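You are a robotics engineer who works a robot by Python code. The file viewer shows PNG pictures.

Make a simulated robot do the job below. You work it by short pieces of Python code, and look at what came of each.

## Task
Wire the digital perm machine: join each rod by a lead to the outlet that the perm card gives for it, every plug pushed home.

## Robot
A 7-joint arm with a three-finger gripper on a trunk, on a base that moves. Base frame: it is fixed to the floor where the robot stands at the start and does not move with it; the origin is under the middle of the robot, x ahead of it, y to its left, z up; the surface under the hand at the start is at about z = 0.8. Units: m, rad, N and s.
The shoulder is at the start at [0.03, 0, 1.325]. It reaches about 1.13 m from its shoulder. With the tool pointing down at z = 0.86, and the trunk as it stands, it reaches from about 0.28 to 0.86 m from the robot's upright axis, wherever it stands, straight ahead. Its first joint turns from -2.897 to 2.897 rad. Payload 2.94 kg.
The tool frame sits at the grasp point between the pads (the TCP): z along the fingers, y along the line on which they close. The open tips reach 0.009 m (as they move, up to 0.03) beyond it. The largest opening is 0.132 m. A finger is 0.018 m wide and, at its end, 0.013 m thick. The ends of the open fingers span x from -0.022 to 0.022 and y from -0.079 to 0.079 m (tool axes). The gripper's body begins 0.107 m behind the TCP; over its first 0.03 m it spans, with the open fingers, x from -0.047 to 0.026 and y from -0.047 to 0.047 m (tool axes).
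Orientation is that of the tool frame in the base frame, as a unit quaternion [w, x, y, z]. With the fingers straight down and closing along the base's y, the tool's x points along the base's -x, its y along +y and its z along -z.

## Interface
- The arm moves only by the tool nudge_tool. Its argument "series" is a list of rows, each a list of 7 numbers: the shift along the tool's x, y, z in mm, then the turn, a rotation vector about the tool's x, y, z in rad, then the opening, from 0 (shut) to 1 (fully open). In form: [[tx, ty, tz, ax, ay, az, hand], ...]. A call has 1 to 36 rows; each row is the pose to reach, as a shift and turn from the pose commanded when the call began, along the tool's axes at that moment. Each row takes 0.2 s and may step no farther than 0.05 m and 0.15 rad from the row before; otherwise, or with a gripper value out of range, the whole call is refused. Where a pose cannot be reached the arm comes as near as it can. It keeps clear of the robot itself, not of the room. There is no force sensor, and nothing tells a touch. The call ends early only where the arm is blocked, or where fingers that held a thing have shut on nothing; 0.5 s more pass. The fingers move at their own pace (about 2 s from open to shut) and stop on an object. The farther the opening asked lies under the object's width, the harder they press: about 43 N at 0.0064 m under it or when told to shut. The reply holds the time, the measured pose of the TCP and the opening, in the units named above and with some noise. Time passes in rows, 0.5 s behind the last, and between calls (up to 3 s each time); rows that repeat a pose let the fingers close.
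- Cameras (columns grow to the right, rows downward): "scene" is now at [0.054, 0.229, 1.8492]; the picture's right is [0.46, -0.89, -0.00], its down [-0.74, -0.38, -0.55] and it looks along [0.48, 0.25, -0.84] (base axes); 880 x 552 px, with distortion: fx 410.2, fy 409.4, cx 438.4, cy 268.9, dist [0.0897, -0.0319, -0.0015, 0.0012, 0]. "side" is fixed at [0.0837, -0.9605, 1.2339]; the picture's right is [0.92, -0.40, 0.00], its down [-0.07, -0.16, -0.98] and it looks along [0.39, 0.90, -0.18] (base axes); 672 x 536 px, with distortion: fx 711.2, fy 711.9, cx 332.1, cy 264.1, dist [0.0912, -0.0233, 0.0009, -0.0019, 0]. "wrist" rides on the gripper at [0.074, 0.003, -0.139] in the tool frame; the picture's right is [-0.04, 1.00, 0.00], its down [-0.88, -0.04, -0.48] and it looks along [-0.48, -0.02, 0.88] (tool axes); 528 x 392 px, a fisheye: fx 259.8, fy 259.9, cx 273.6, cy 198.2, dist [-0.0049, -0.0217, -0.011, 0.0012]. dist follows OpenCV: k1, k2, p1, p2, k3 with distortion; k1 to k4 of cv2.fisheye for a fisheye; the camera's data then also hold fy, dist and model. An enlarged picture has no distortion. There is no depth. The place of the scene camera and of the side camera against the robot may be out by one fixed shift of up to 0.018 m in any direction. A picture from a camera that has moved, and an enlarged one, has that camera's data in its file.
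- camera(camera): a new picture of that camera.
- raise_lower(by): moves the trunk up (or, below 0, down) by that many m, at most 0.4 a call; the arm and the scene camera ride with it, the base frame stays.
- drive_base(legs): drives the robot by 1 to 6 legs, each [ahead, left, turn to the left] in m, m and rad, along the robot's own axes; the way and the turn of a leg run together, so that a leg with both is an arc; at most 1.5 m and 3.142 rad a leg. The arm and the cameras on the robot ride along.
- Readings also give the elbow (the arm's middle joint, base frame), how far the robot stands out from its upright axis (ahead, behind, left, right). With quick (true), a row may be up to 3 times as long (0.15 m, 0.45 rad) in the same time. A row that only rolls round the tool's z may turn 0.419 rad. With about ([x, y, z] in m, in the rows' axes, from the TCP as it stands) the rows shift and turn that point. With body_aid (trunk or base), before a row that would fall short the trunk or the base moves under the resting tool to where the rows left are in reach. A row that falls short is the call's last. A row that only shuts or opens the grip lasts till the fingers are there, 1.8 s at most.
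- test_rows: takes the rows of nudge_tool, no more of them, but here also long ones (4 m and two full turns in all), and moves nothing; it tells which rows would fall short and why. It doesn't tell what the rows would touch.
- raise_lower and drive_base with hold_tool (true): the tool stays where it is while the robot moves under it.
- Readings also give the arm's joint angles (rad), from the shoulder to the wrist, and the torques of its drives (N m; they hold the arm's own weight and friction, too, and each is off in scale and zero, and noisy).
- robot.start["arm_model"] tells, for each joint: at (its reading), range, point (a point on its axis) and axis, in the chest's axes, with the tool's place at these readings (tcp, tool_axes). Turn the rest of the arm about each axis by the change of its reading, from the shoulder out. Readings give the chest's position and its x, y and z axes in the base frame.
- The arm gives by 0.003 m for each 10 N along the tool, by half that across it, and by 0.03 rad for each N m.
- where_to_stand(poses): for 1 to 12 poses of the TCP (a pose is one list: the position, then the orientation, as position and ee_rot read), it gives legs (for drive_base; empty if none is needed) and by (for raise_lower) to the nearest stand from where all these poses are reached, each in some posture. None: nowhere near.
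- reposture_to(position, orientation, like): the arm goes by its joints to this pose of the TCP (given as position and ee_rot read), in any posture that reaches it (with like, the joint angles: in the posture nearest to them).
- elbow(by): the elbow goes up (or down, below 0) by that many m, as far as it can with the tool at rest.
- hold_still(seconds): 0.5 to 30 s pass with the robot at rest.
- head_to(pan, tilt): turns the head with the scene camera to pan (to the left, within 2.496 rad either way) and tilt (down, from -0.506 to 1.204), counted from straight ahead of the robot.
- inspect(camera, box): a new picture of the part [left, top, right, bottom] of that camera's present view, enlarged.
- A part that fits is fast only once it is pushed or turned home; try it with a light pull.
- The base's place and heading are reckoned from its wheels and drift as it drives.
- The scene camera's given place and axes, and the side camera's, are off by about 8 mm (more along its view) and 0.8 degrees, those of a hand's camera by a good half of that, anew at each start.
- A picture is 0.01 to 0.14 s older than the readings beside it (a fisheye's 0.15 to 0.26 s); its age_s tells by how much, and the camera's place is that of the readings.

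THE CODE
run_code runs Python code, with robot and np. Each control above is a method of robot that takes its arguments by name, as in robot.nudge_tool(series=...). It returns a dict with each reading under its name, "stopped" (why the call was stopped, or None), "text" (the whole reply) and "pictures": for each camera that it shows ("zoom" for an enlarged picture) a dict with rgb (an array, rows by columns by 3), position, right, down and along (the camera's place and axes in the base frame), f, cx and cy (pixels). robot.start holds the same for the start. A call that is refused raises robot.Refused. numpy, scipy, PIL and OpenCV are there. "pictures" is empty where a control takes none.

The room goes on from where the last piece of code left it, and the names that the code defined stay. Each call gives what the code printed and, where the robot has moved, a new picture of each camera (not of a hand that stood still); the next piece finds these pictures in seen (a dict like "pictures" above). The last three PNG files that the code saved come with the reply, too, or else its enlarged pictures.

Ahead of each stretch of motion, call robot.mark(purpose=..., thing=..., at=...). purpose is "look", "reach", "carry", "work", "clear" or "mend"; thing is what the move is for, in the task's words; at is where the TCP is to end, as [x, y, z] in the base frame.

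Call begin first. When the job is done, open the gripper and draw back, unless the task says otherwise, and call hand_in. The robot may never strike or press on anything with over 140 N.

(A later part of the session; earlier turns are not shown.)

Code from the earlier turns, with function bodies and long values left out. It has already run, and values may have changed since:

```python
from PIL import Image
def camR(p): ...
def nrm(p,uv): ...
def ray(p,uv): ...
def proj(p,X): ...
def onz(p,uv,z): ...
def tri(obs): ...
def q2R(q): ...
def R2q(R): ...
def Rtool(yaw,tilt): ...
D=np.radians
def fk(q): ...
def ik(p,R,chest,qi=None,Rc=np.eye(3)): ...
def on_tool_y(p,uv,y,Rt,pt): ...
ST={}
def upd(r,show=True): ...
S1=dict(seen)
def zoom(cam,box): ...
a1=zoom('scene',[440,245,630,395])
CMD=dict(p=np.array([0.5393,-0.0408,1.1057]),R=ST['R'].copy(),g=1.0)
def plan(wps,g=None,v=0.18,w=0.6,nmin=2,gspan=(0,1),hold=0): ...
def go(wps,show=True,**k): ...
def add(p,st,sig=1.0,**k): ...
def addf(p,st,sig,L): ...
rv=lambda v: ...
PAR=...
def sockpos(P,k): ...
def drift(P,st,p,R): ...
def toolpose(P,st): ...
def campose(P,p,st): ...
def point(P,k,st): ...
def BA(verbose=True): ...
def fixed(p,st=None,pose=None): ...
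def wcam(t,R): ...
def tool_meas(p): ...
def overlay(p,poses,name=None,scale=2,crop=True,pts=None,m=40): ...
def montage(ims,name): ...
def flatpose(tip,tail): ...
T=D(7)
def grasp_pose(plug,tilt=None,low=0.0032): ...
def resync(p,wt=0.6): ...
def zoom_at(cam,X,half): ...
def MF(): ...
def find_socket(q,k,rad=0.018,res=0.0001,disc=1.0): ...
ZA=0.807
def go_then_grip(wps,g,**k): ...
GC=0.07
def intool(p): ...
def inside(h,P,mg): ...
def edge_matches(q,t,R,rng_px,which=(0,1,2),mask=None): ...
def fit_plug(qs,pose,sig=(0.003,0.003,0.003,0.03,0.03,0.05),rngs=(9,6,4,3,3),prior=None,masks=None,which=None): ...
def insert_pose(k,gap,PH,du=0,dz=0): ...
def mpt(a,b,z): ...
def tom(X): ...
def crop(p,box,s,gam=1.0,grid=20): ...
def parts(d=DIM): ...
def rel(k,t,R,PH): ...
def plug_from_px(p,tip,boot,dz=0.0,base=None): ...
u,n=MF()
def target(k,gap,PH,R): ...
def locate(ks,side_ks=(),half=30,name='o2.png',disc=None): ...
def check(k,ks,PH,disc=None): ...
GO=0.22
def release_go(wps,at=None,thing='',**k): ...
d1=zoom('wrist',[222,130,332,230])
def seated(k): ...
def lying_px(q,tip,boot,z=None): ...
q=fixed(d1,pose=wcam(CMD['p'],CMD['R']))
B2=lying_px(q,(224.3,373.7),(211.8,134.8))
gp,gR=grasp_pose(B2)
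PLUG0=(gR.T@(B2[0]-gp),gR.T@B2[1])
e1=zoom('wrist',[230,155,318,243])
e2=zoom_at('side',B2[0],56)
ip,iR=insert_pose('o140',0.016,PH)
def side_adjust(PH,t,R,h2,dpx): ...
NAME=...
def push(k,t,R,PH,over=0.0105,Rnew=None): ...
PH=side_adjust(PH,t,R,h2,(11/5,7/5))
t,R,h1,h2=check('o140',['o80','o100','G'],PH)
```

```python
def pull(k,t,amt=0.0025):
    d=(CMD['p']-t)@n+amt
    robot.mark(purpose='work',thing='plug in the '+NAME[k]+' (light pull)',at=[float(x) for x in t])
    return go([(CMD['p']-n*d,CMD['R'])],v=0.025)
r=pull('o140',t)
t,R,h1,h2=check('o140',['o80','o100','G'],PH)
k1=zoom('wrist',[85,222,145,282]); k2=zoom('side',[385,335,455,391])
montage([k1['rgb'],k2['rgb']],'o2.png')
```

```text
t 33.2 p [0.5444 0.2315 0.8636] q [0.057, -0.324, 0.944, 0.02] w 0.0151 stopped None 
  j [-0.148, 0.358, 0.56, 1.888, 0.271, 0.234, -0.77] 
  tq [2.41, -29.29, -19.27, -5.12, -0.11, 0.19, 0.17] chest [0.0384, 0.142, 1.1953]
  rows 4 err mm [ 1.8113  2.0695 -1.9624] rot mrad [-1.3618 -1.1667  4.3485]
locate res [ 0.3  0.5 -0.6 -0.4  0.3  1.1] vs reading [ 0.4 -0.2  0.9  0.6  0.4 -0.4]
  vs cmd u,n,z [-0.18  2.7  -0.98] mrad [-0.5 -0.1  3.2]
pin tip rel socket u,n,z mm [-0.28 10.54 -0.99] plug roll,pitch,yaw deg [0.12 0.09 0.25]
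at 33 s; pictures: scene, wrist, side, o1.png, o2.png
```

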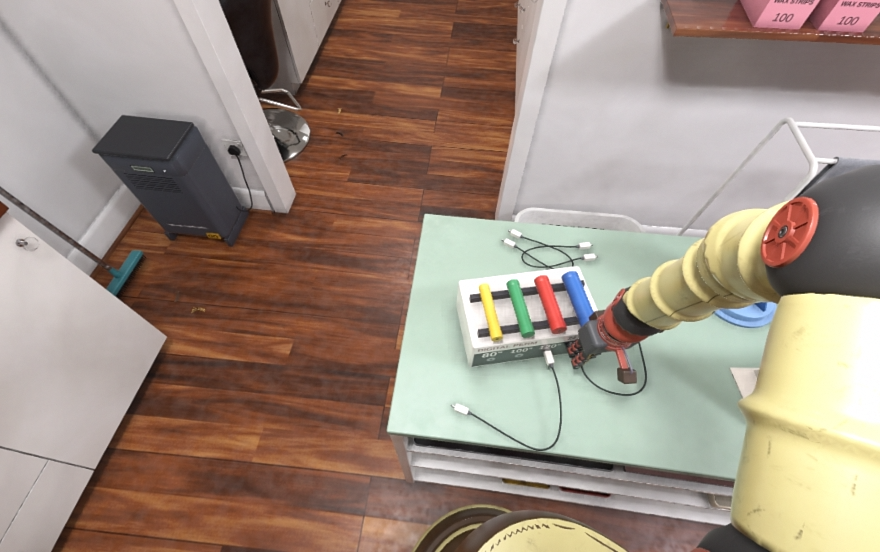

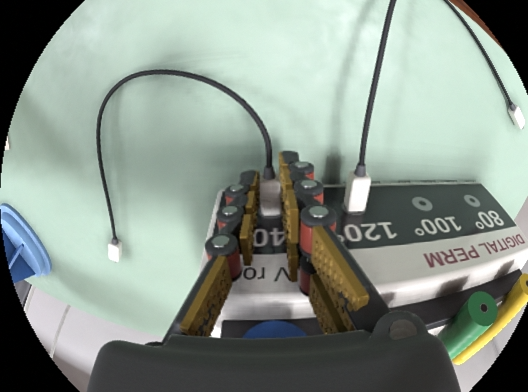

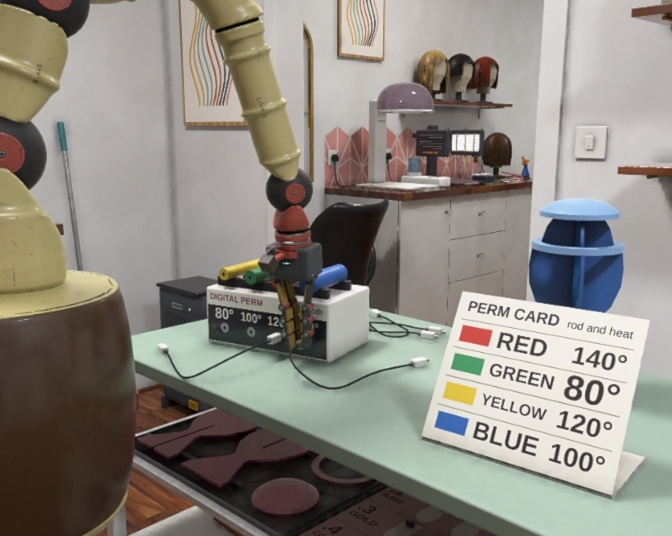

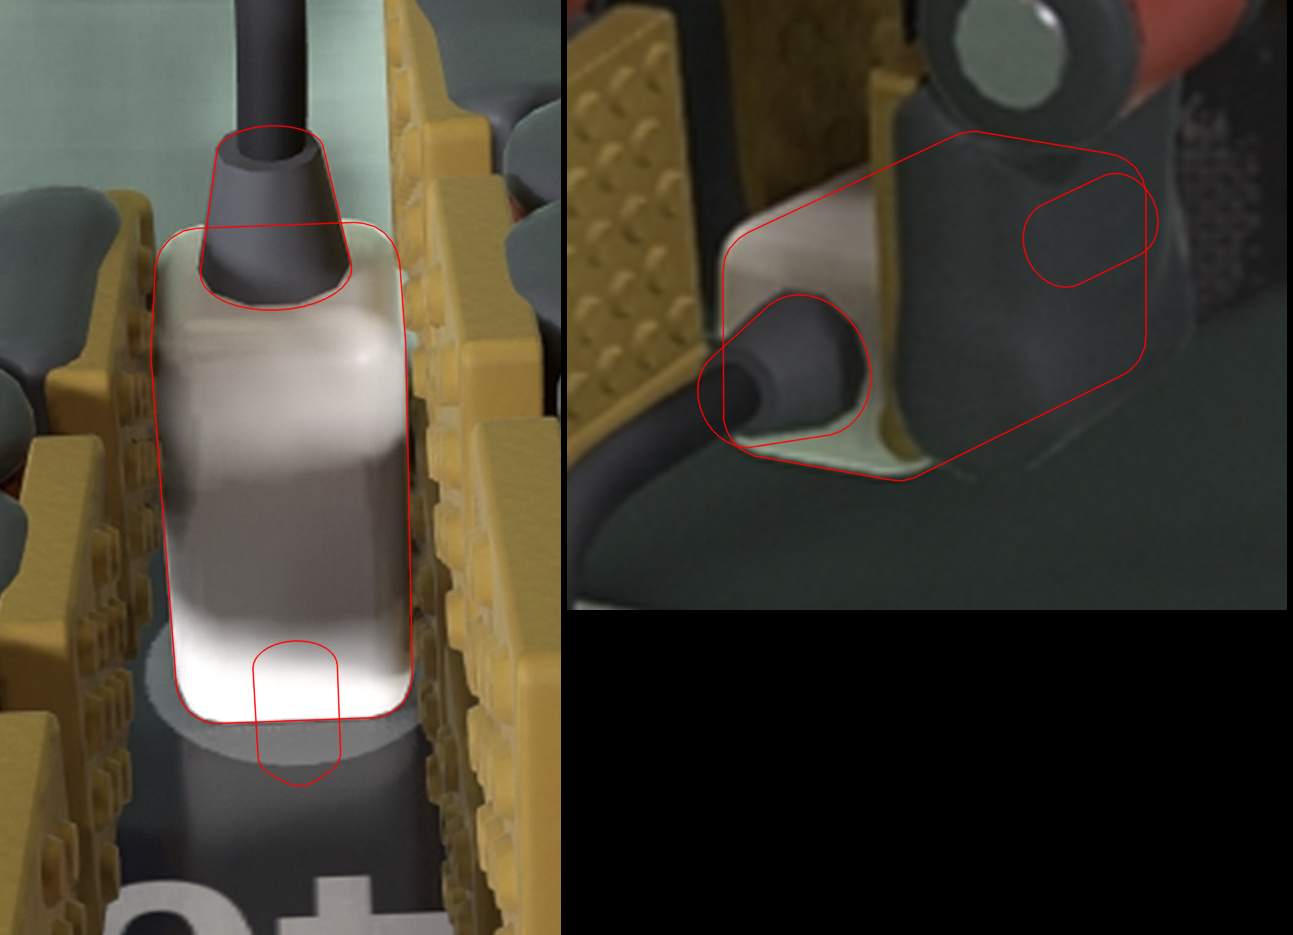

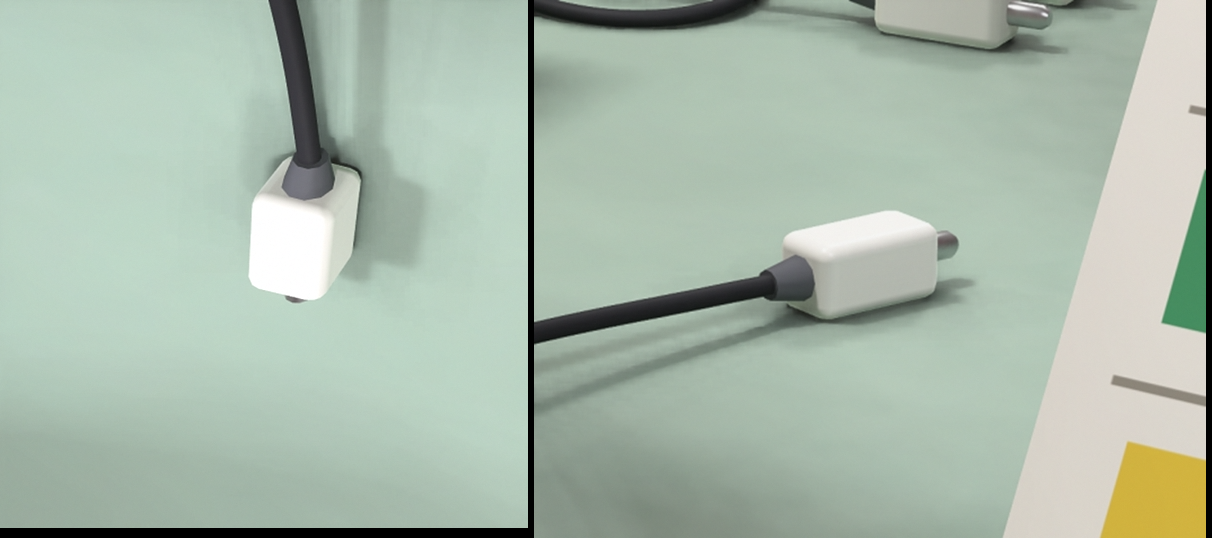

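```python
q=fixed(k1,pose=wcam(t,R)); B1=lying_px(q,(295,302),(310,157)); print(tom(B1[0]),np.degrees(np.arctan2(B1[1][1,0],B1[1][0,0])),tri([(q,(310,157)),(fixed(k2),(769-534,285))]))
def release(k):
    robot.mark(purpose='clear',thing='plug in the '+NAME[k],at=[float(x) for x in CMD['p']])
    upd(robot.nudge_tool(series=[[0,0,0,0,0,0,GO]]),False); CMD['g']=GO; assert ST['w']>0.025
gp,gR=grasp_pose(B1)
release('o140')
robot.mark(purpose='reach',thing='free plug of the 140° lead',at=[float(x) for x in gp])
r=go([(mpt(0.196,-0.037,0.90),CMD['R']),(mpt(0.30,-0.03,0.915),gR),(gp+[0,0,0.05],gR),(gp+[0,0,0.024],gR)],v=0.16)
def pregrasp(P):
    d1=zoom('wrist',[222,130,332,230]); resync(d1,0.6); q=fixed(d1,pose=wcam(CMD['p'],CMD['R']))
    P=fit_plug([q],P,sig=(0.005,0.005,0.00005,0.001,0.001,0.08),which=[(0,2)],rngs=(20,14,9,5,3,3))
    d2=zoom_at('side',P[0],56)
    montage([overlay(q,[P],scale=2,crop=False)[100:900,100:800],overlay(fixed(d2),[P],scale=3,m=180)],'o1.png'); return P,q
B1,q=pregrasp(B1)
h2=zoom_at('side',sockpos(PAR,'o140')-n*0.015,56); montage([overlay(fixed(h2),[seated('o120'),seated('o140')],scale=3,m=100)],'o2.png')
```

```text
[0.3954 0.0947 0.807 ] 10.133204538906012 (array([0.7257, 0.1364, 0.806 ]), [np.float64(7.710121442260987e-05), np.float64(7.710121442233989e-05)])
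t 37.1 p [0.7346 0.1377 0.8571] q [0.059, -0.086, 0.995, 0.005] w 0.0291 stopped None 
  j [0.014, 0.7, 0.37, 1.452, 0.049, 0.496, -0.23] 
  tq [-0.31, -38.19, -22.98, -9.13, 0.14, -0.32, 0.04] chest [0.0395, 0.1417, 1.1966]
  rows 12 err mm [-0.9053 -0.8577 -0.4764] rot mrad [-0.8439  3.6447 -4.4341]
meas-cmd mm [-0.5533 -0.6131 -1.3838] mrad [-0.1301  2.7435 -4.5956]
fit d(mm,deg) [-0.17 -0.21 -0.  ] [ 0.    0.   -0.06] med res px 0.25
at 37 s; pictures: scene, wrist, side, o1.png, o2.png
```

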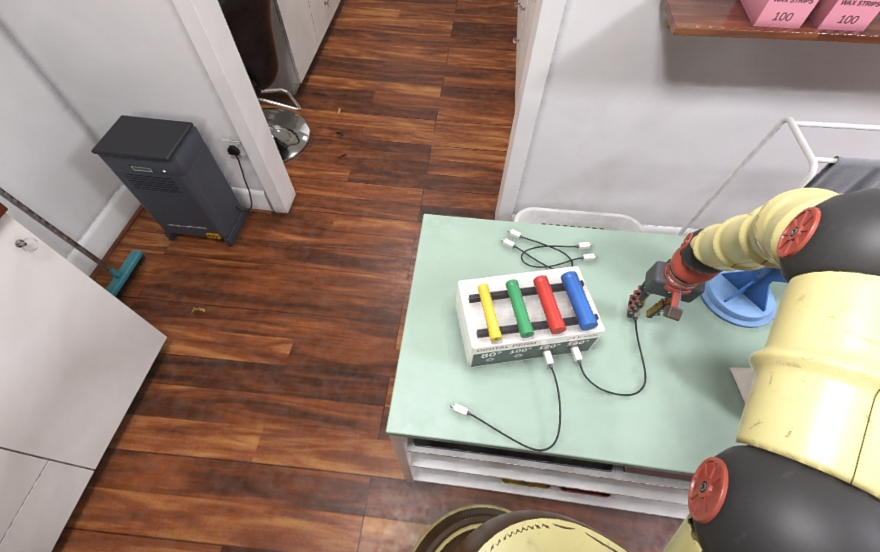

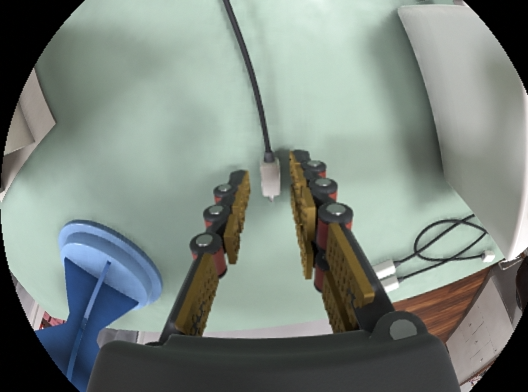

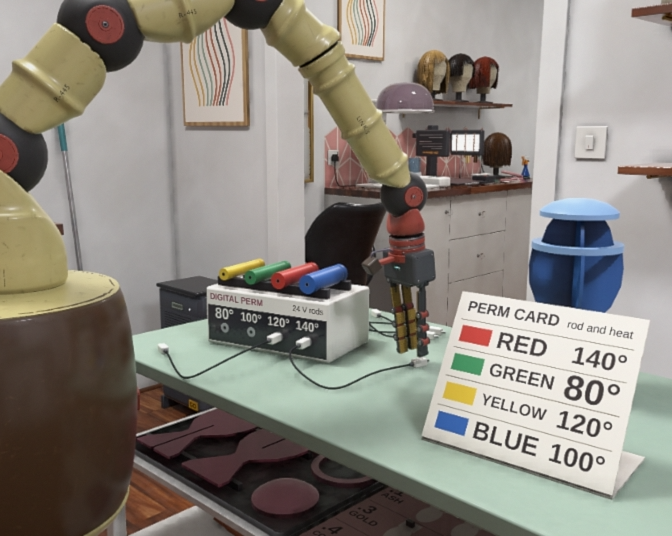

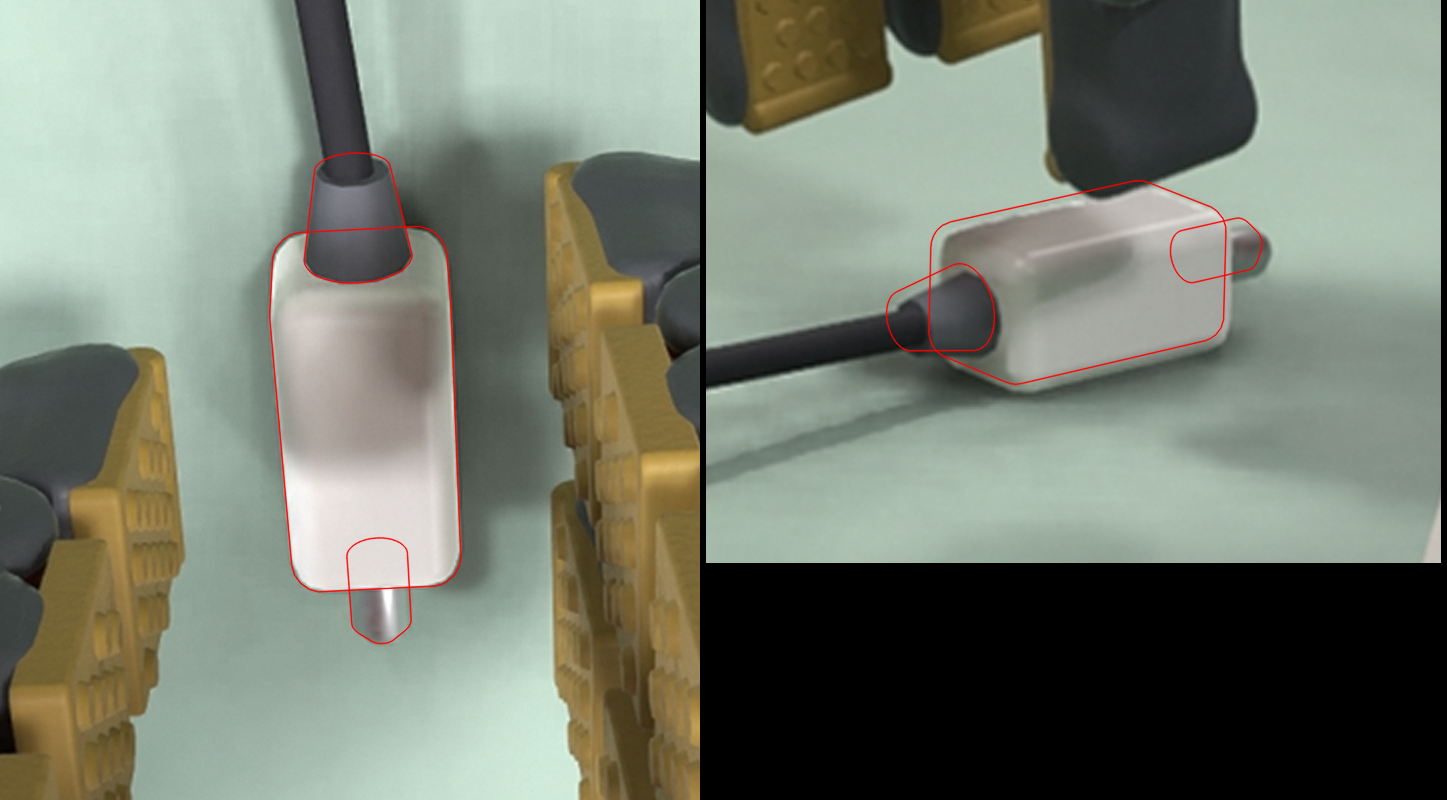

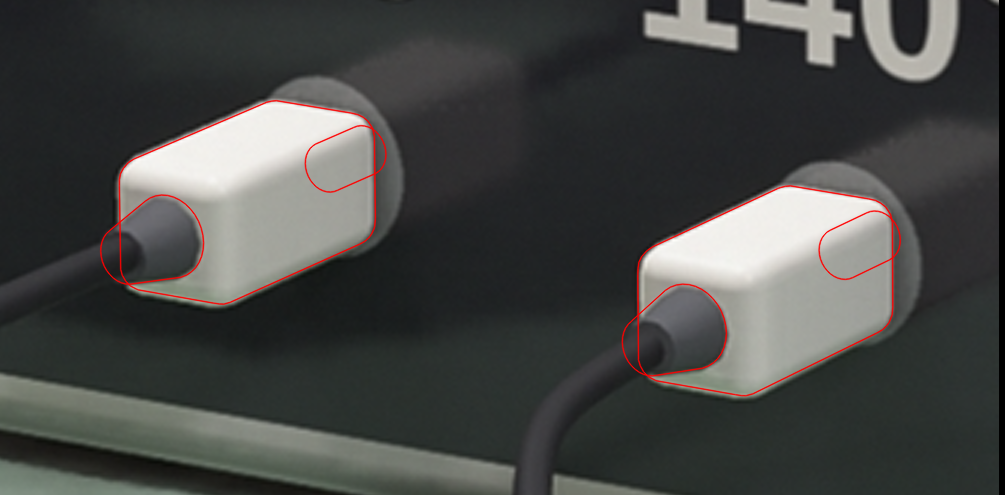

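```python
def grasp(P,thing,low=0.0032):
    global PLUG0
    gp,gR=grasp_pose(P,low=low); Pf=(P[0],rv([0,0,np.arctan2(P[1][1,0],P[1][0,0])])); PLUG0=(gR.T@(Pf[0]-gp),gR.T@Pf[1])
    robot.mark(purpose='reach',thing=thing,at=[float(x) for x in gp])
    go_then_grip([(gp,gR)],GC,v=0.05)
    e1=zoom('wrist',[230,155,318,243]); e2=zoom_at('side',P[0],56); resync(e1,0.3)
    PF=fit_plug([intool(e1)],PLUG0,sig=(0.002,0.002,0.0005,0.005,0.005,0.02),which=[(0,2)],rngs=(12,8,5,3,3))
    montage([overlay(intool(e1),[PF],scale=2,crop=False)[:900,150:800],overlay(fixed(e2),[P],scale=4,m=150)],'o1.png'); return PF,e1
PF,e1=grasp(B1,'free plug of the 140° lead')
```

```text
t 39.8 p [0.736  0.1363 0.8341] q [0.063, -0.086, 0.994, 0.007] w 0.015 stopped None 
  j [0.016, 0.749, 0.351, 1.456, 0.058, 0.457, -0.239] 
  tq [-0.41, -38.51, -23.49, -9.38, 0.16, -0.24, 0.07] chest [0.0395, 0.1418, 1.1965]
  err mm [ 0.6246 -2.0332  0.5283]
meas-cmd mm [ 0.6338 -1.3938  1.1123] mrad [ 3.7813 -4.3168 -3.7205]
fit d(mm,deg) [ 0.36 -0.12 -1.12] [-0.02 -0.09 -0.2 ] med res px 0.5
at 40 s; pictures: scene, wrist, side, o1.png
```

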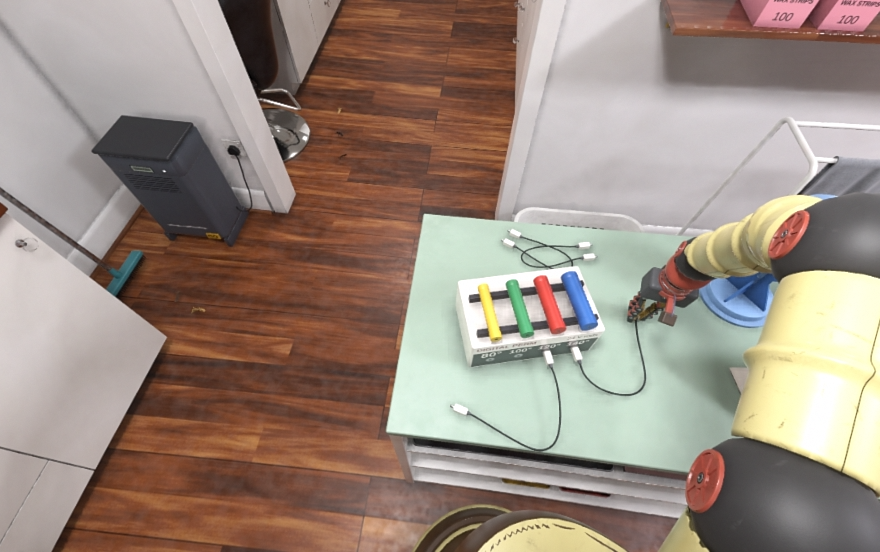

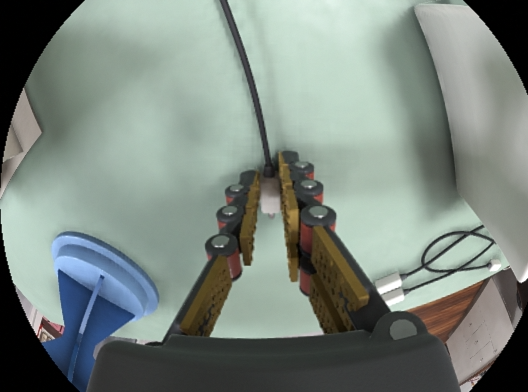

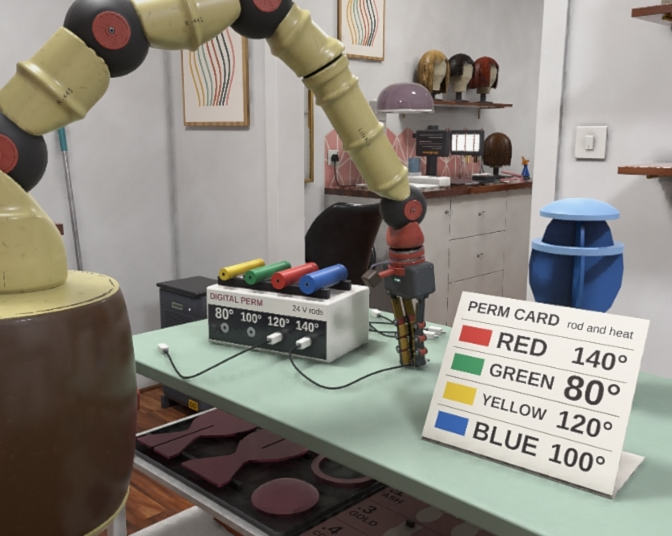

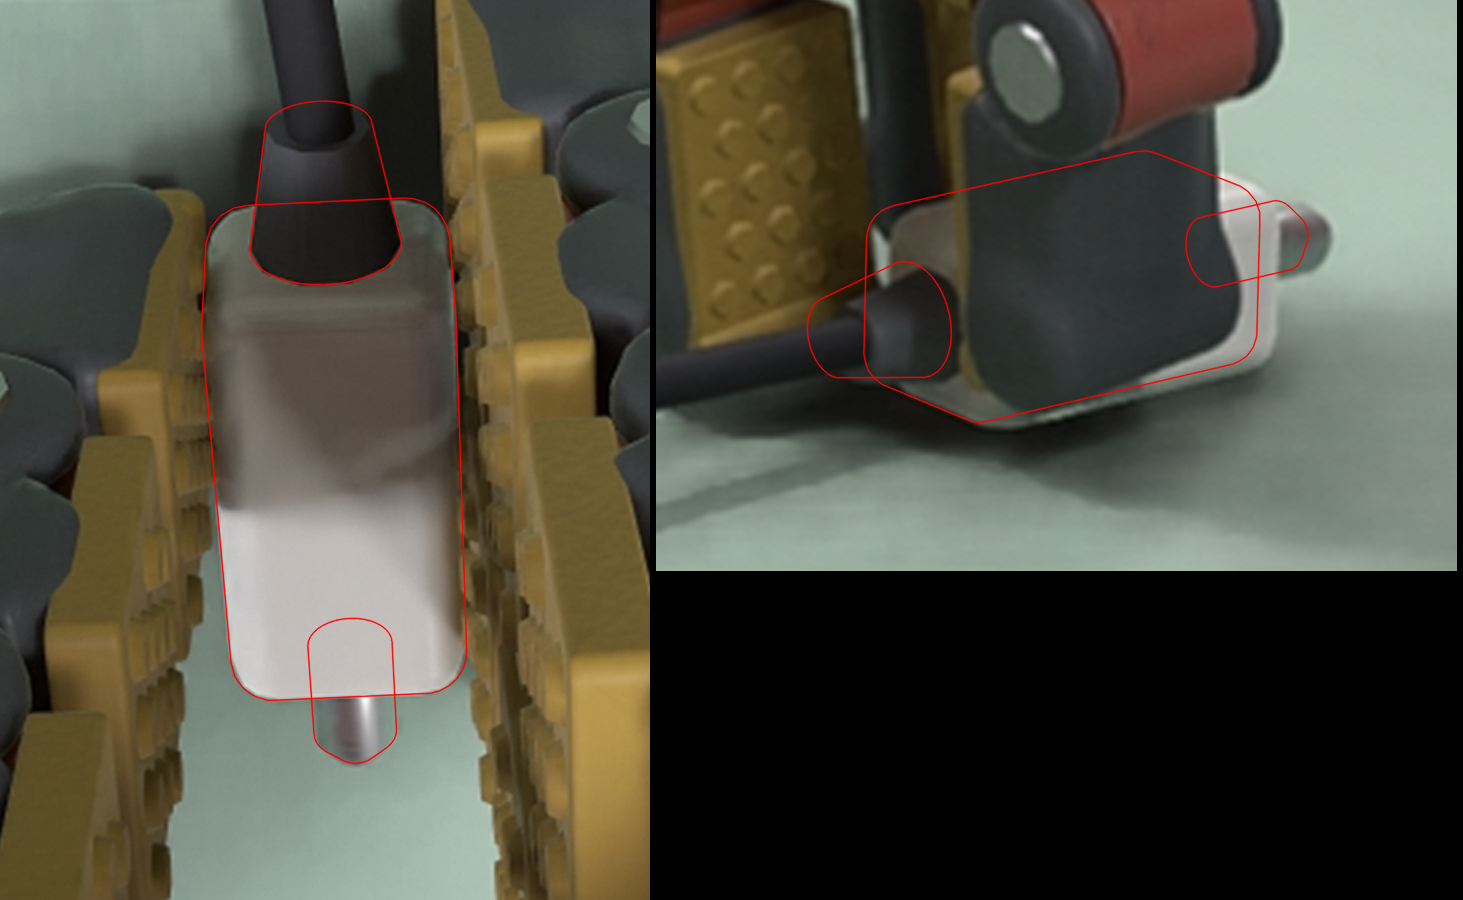

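```python
def debias(PF,a=-0.5):
    c=wcam(np.zeros(3),np.eye(3))[0]; d=PF[0]-c; return PF[0]+d/np.linalg.norm(d)*a*0.001,PF[1]
PH=debias(PF)
ip,iR=insert_pose('R',0.016,PH)
robot.mark(purpose='carry',thing='plug to the red rod',at=[float(x) for x in ip])
r=go([(mpt(0.375,0.045,0.875),Rtool(D(13),T)),(mpt(0.29,-0.05,0.945),Rtool(D(26),T)),(mpt(0.19,-0.055,0.975),iR),(ip,iR)],v=0.14)
t,R,h1,h2=check('R',['o80','o100','Y','G','R','B'],PH)
```

```text
t 43.0 p [0.4913 0.2737 0.9763] q [0.059, -0.316, 0.947, 0.015] w 0.015 stopped None 
  j [-0.278, 0.11, 0.456, 2.075, 0.098, 0.382, -0.456] 
  tq [0.16, -22.71, -18.24, -8.53, 0.03, -0.13, 0.16] chest [0.0363, 0.1424, 1.198]
  rows 14 err mm [-1.4792  0.1921  0.0951] rot mrad [-6.7878 -6.2315 -1.9418]
locate res [-0.9 -0.1 -0.2  0.   0.1 -0.3  0.3 -0.   0.4  0.3 -0.6  0.1] vs reading [ 2.4 -5.1  0.4 -2.9 -2.5 -0.1]
  vs cmd u,n,z [ 4.64 -1.79  0.28] mrad [-8.5 -9.6 -1.9]
pin tip rel socket u,n,z mm [ 5.05 -8.72  0.38] plug roll,pitch,yaw deg [-0.72 -0.15 -0.11]
at 43 s; pictures: scene, wrist, side, o1.png
```

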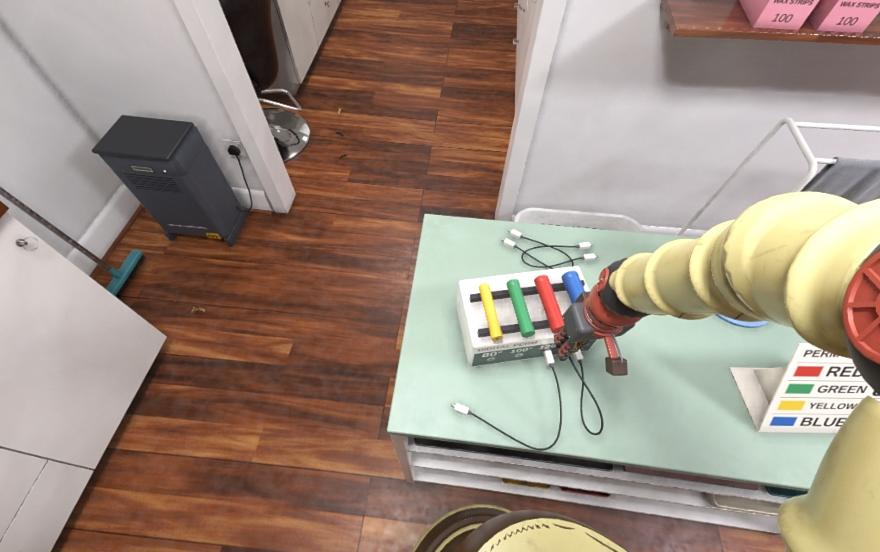

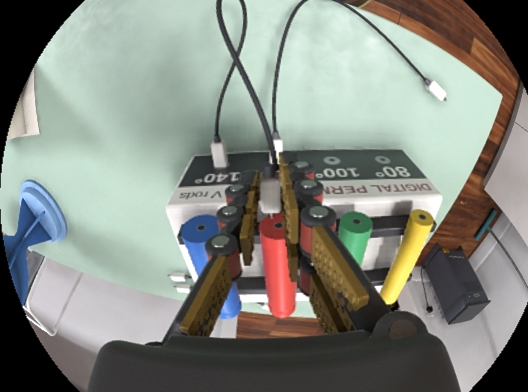

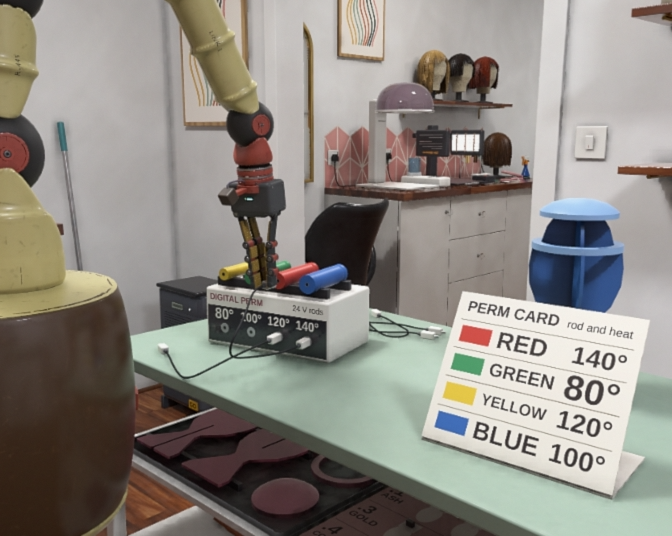

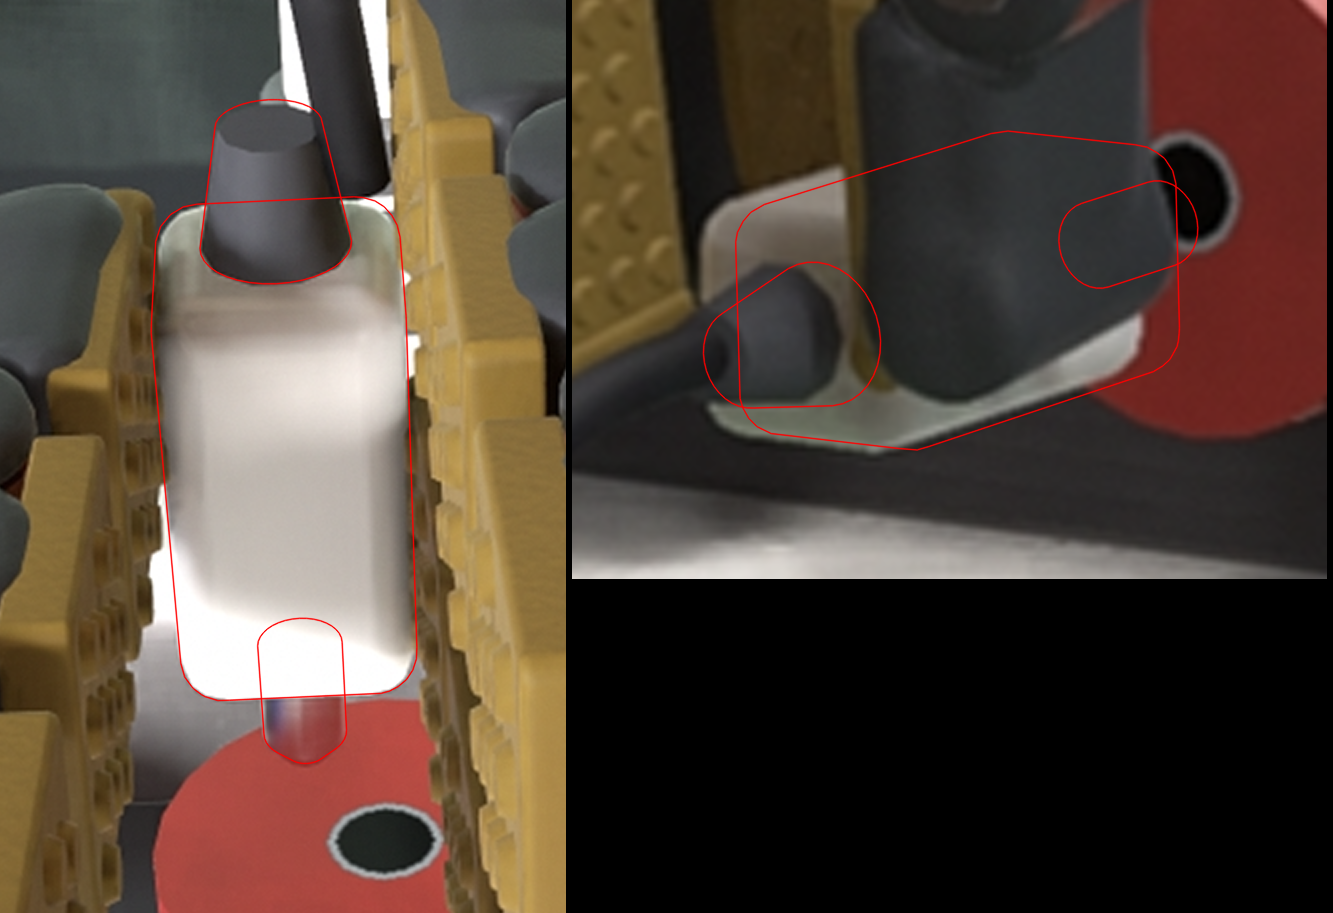

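```python
print(h1['age_s'],h2['age_s'])
r=upd(robot.hold_still(seconds=0.5))
t,R,h1,h2=check('R',['o80','o100','Y','G','R','B'],PH)
```

```text
0.227 0.105
t 43.5 p [0.4909 0.2733 0.9758] q [0.058, -0.316, 0.947, 0.016] w 0.015 stopped None 
  j [-0.276, 0.124, 0.433, 2.089, 0.105, 0.379, -0.463] 
  tq [-0.35, -23.02, -18.15, -8.43, 0.23, -0.32, 0.09] chest [0.0362, 0.1421, 1.1981]
locate res [-0.4  0.3 -0.1  0.7  0.3 -0.2  0.1  0.2  0.2 -0.1 -0.6 -0.2] vs reading [ 1.3 -0.3  1.   0.6 -1.7 -1.3]
  vs cmd u,n,z [ 0.16 -0.35  0.37] mrad [-3.5 -6.6 -3.3]
pin tip rel socket u,n,z mm [ 0.46 -7.26  0.48] plug roll,pitch,yaw deg [-0.39 -0.18 -0.19]
at 44 s; pictures: scene, wrist, side, o1.png
```

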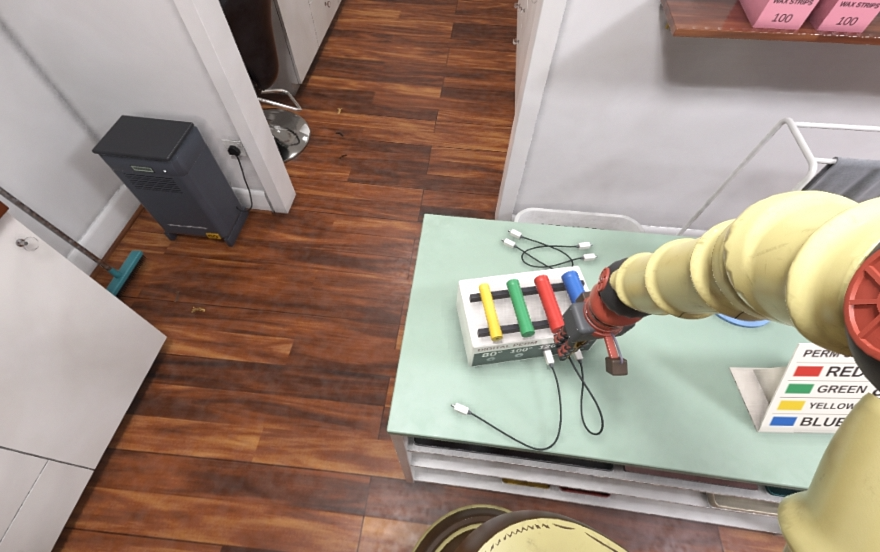

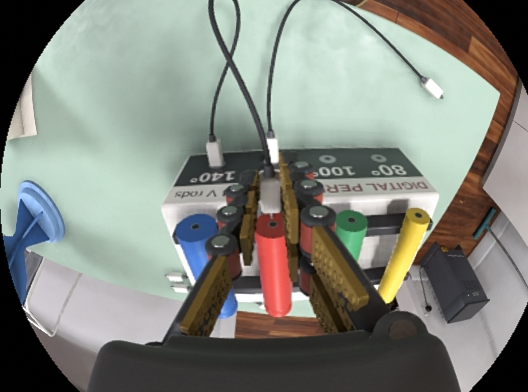

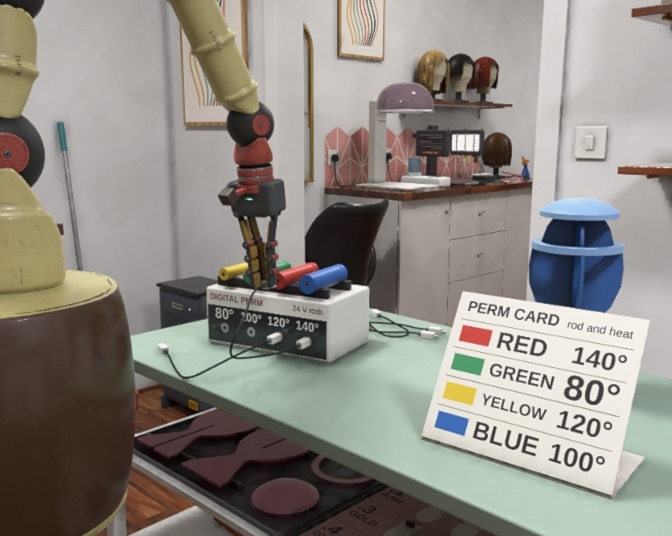

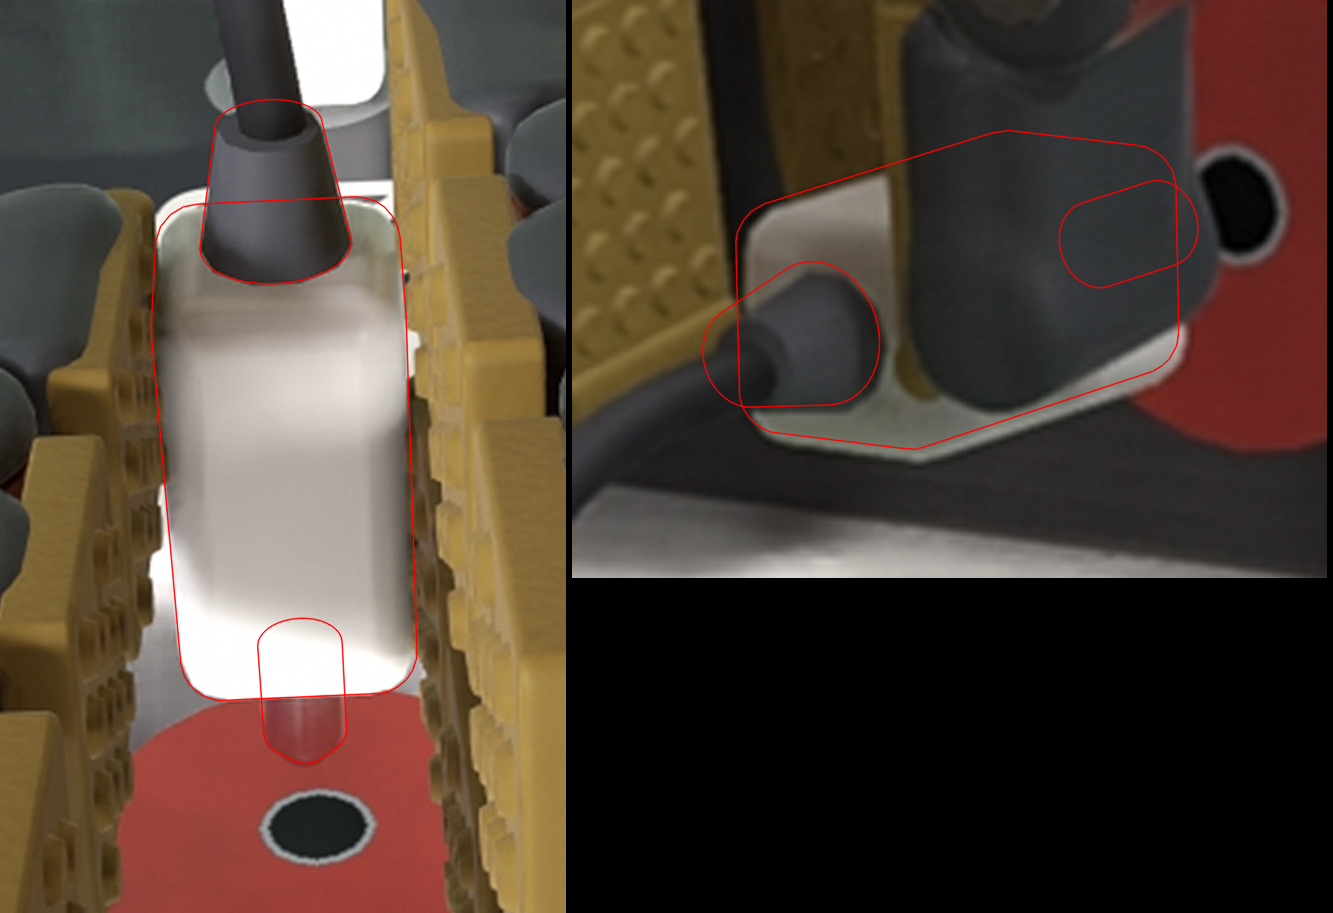

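```python
PH=side_adjust(PH,t,R,h2,(6/5,10/5)); rel('R',t,R,PH)
r=push('R',t,R,PH)
t,R,h1,h2=check('R',['o80','o100','Y','G','B'],PH)
```

```text
along ray mm 0.9267383721820363 left px [ 0.0599 -0.0336]
pin tip rel socket u,n,z mm [ 0.48 -6.71 -0.26] plug roll,pitch,yaw deg [-0.39 -0.18 -0.19]
t 45.6 p [0.5054 0.2827 0.9772] q [0.05, -0.314, 0.948, 0.014] w 0.015 stopped None 
  j [-0.298, 0.169, 0.419, 2.032, 0.073, 0.422, -0.41] 
  tq [-4.38, -25.26, -25.45, -18.78, 1.47, -5.59, 0.03] chest [0.0334, 0.1378, 1.1985]
  rows 10 err mm [-7.8955 -6.5545  0.3673] rot mrad [-10.6176  16.947   -2.9336]
locate res [-0.2  0.6 -0.   1.6  0.7 -0.9  0.2 -0.4 -0.5 -0.1] vs reading [-0.3 -0.   0.5  1.3 -3.9 -0. ]
  vs cmd u,n,z [-0.08 -9.75  0.59] mrad [-9.1 12.  -1.8]
pin tip rel socket u,n,z mm [-0.02  9.33  0.05] plug roll,pitch,yaw deg [-0.39  0.68 -0.28]
at 46 s; pictures: scene, wrist, side, o1.png
```

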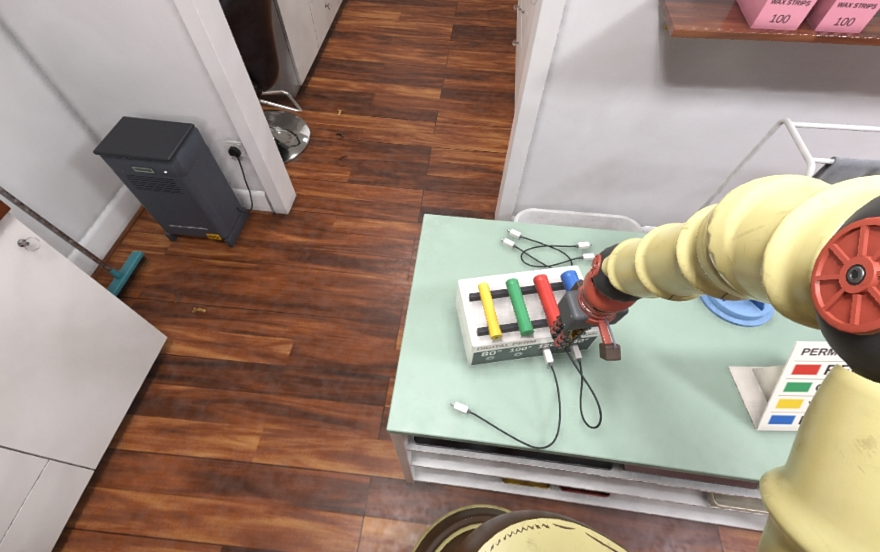

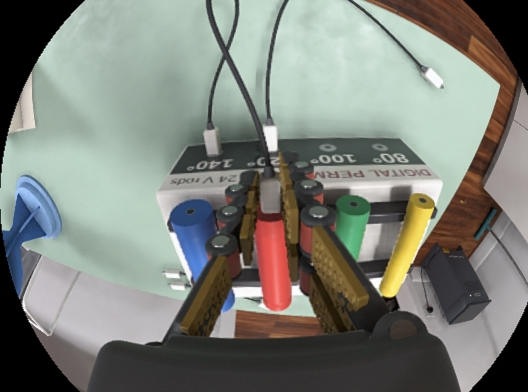

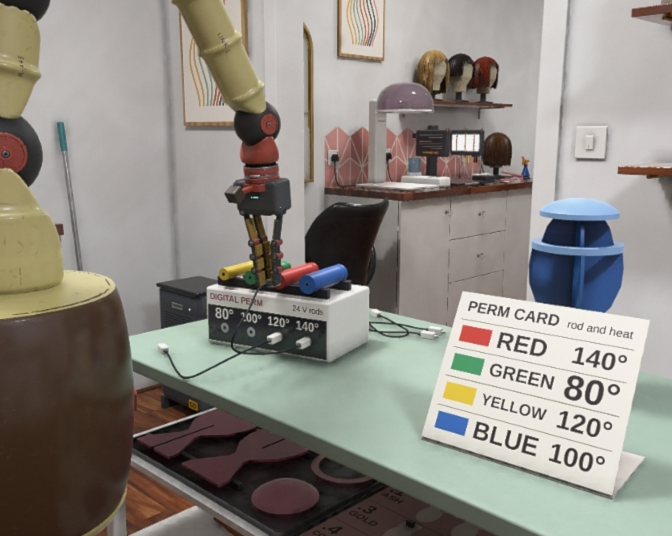

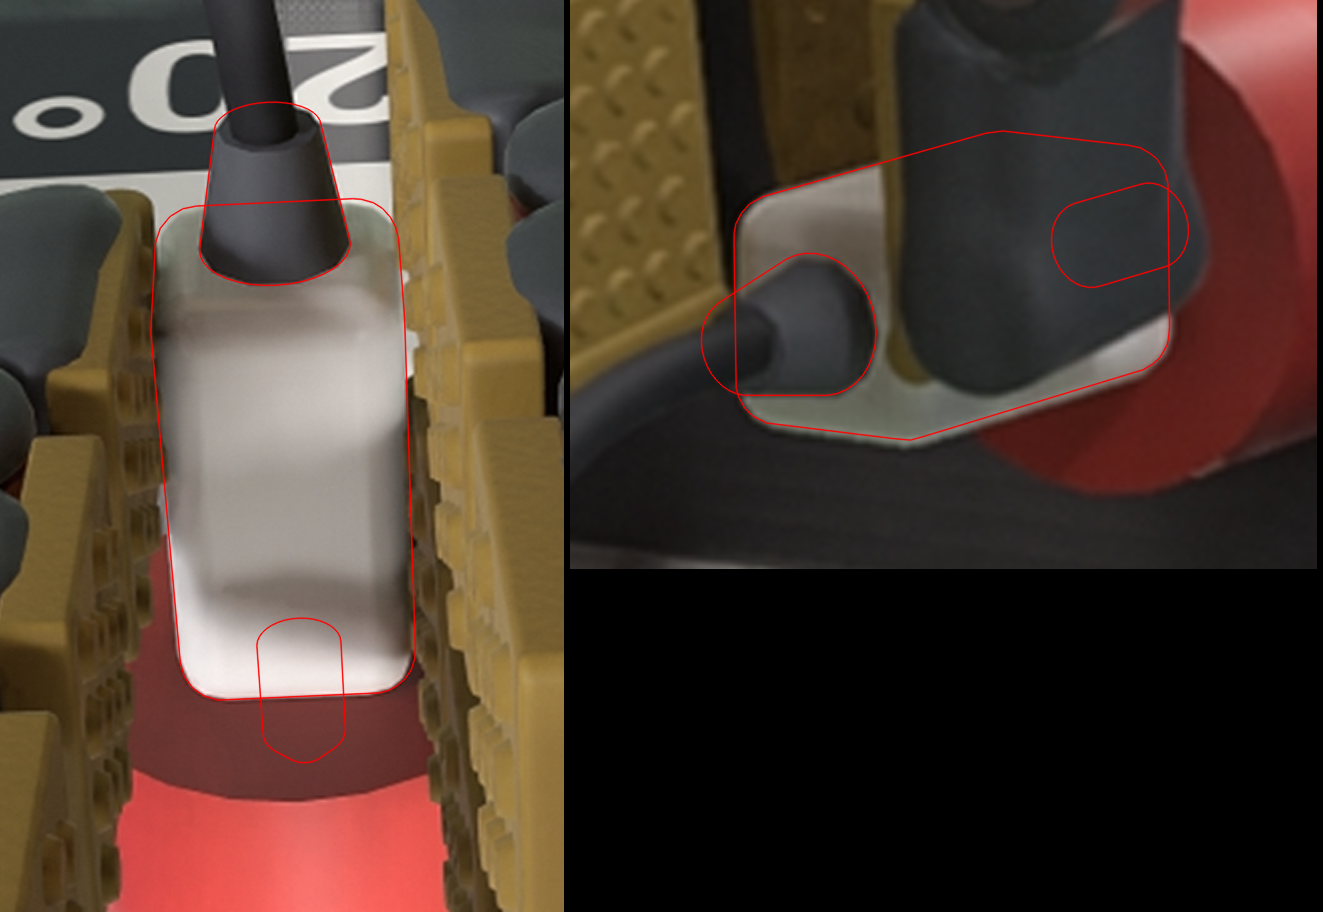

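```python
r=pull('R',t)
t,R,h1,h2=check('R',['o80','o100','Y','G','B'],PH)
k1=zoom('scene',[492,215,608,287]); Image.fromarray(k1['rgb']).save('o2.png')
for k in ('C1t','C2t','D1t','D2t','D1p','D2p'): print(k,tom(PAR[k]))
q=fixed(a1,1)
for nm,uv in dict(bl=(155,229),br=(549,177),fr=(627,392),fl=(197,456)).items(): print(nm,tom(onz(q,uv,0.917)))
sc=fixed(dict(S1['scene'],cam='scene'),1)
for nm,uv in dict(FL=(392,444),BL=(425,241),F2=(700,482),B2=(680,264),stand=(709,318),cardL=(722,444),cardLb=(698,385)).items(): print(nm,tom(onz(sc,uv,0.8)))
```

```text
t 46.6 p [0.5052 0.2834 0.9754] q [0.058, -0.315, 0.947, 0.015] w 0.015 stopped None 
  j [-0.291, 0.148, 0.426, 2.054, 0.087, 0.394, -0.429] 
  tq [-0.55, -23.42, -18.13, -7.42, 0.28, 0.58, 0.07] chest [0.0369, 0.1427, 1.1974]
  rows 4 err mm [ 1.7159  1.4806 -1.4327] rot mrad [-3.767   2.2734 -0.5529]
locate res [ 0.3 -0.4  0.3 -0.5 -0.1  0.4 -0.3  0.4 -0.   0.2] vs reading [ 0.5  0.2  1.2  0.3  1.5 -0.1]
  vs cmd u,n,z [-0.06  2.12  0.21] mrad [-3.9  3.1  0.3]
pin tip rel socket u,n,z mm [-0.04  9.23  0.03] plug roll,pitch,yaw deg [-0.46  0.1  -0.17]
C1t [0.179  0.3523 0.8069]
C2t [0.1523 0.3217 0.8067]
D1t [0.3149 0.2979 0.8068]
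D2t [0.3138 0.2585 0.8067]
D1p [0.3621 0.2973 0.8066]
D2p [0.3609 0.2573 0.8068]
bl [-0.0455  0.1682  0.917 ]
br [0.2424 0.1672 0.917 ]
fr [0.2402 0.0017 0.917 ]
fl [-0.0485  0.0021  0.917 ]
FL [-0.2435 -0.1067  0.8   ]
BL [-0.0825  0.4836  0.8   ]
F2 [ 0.4276 -0.2819  0.8   ]
B2 [0.6721 0.2775 0.8   ]
stand [0.6616 0.0939 0.8   ]
cardL [ 0.5183 -0.2154  0.8   ]
cardLb [ 0.5362 -0.0786  0.8   ]
at 47 s; pictures: scene, wrist, side, o1.png, o2.png
```

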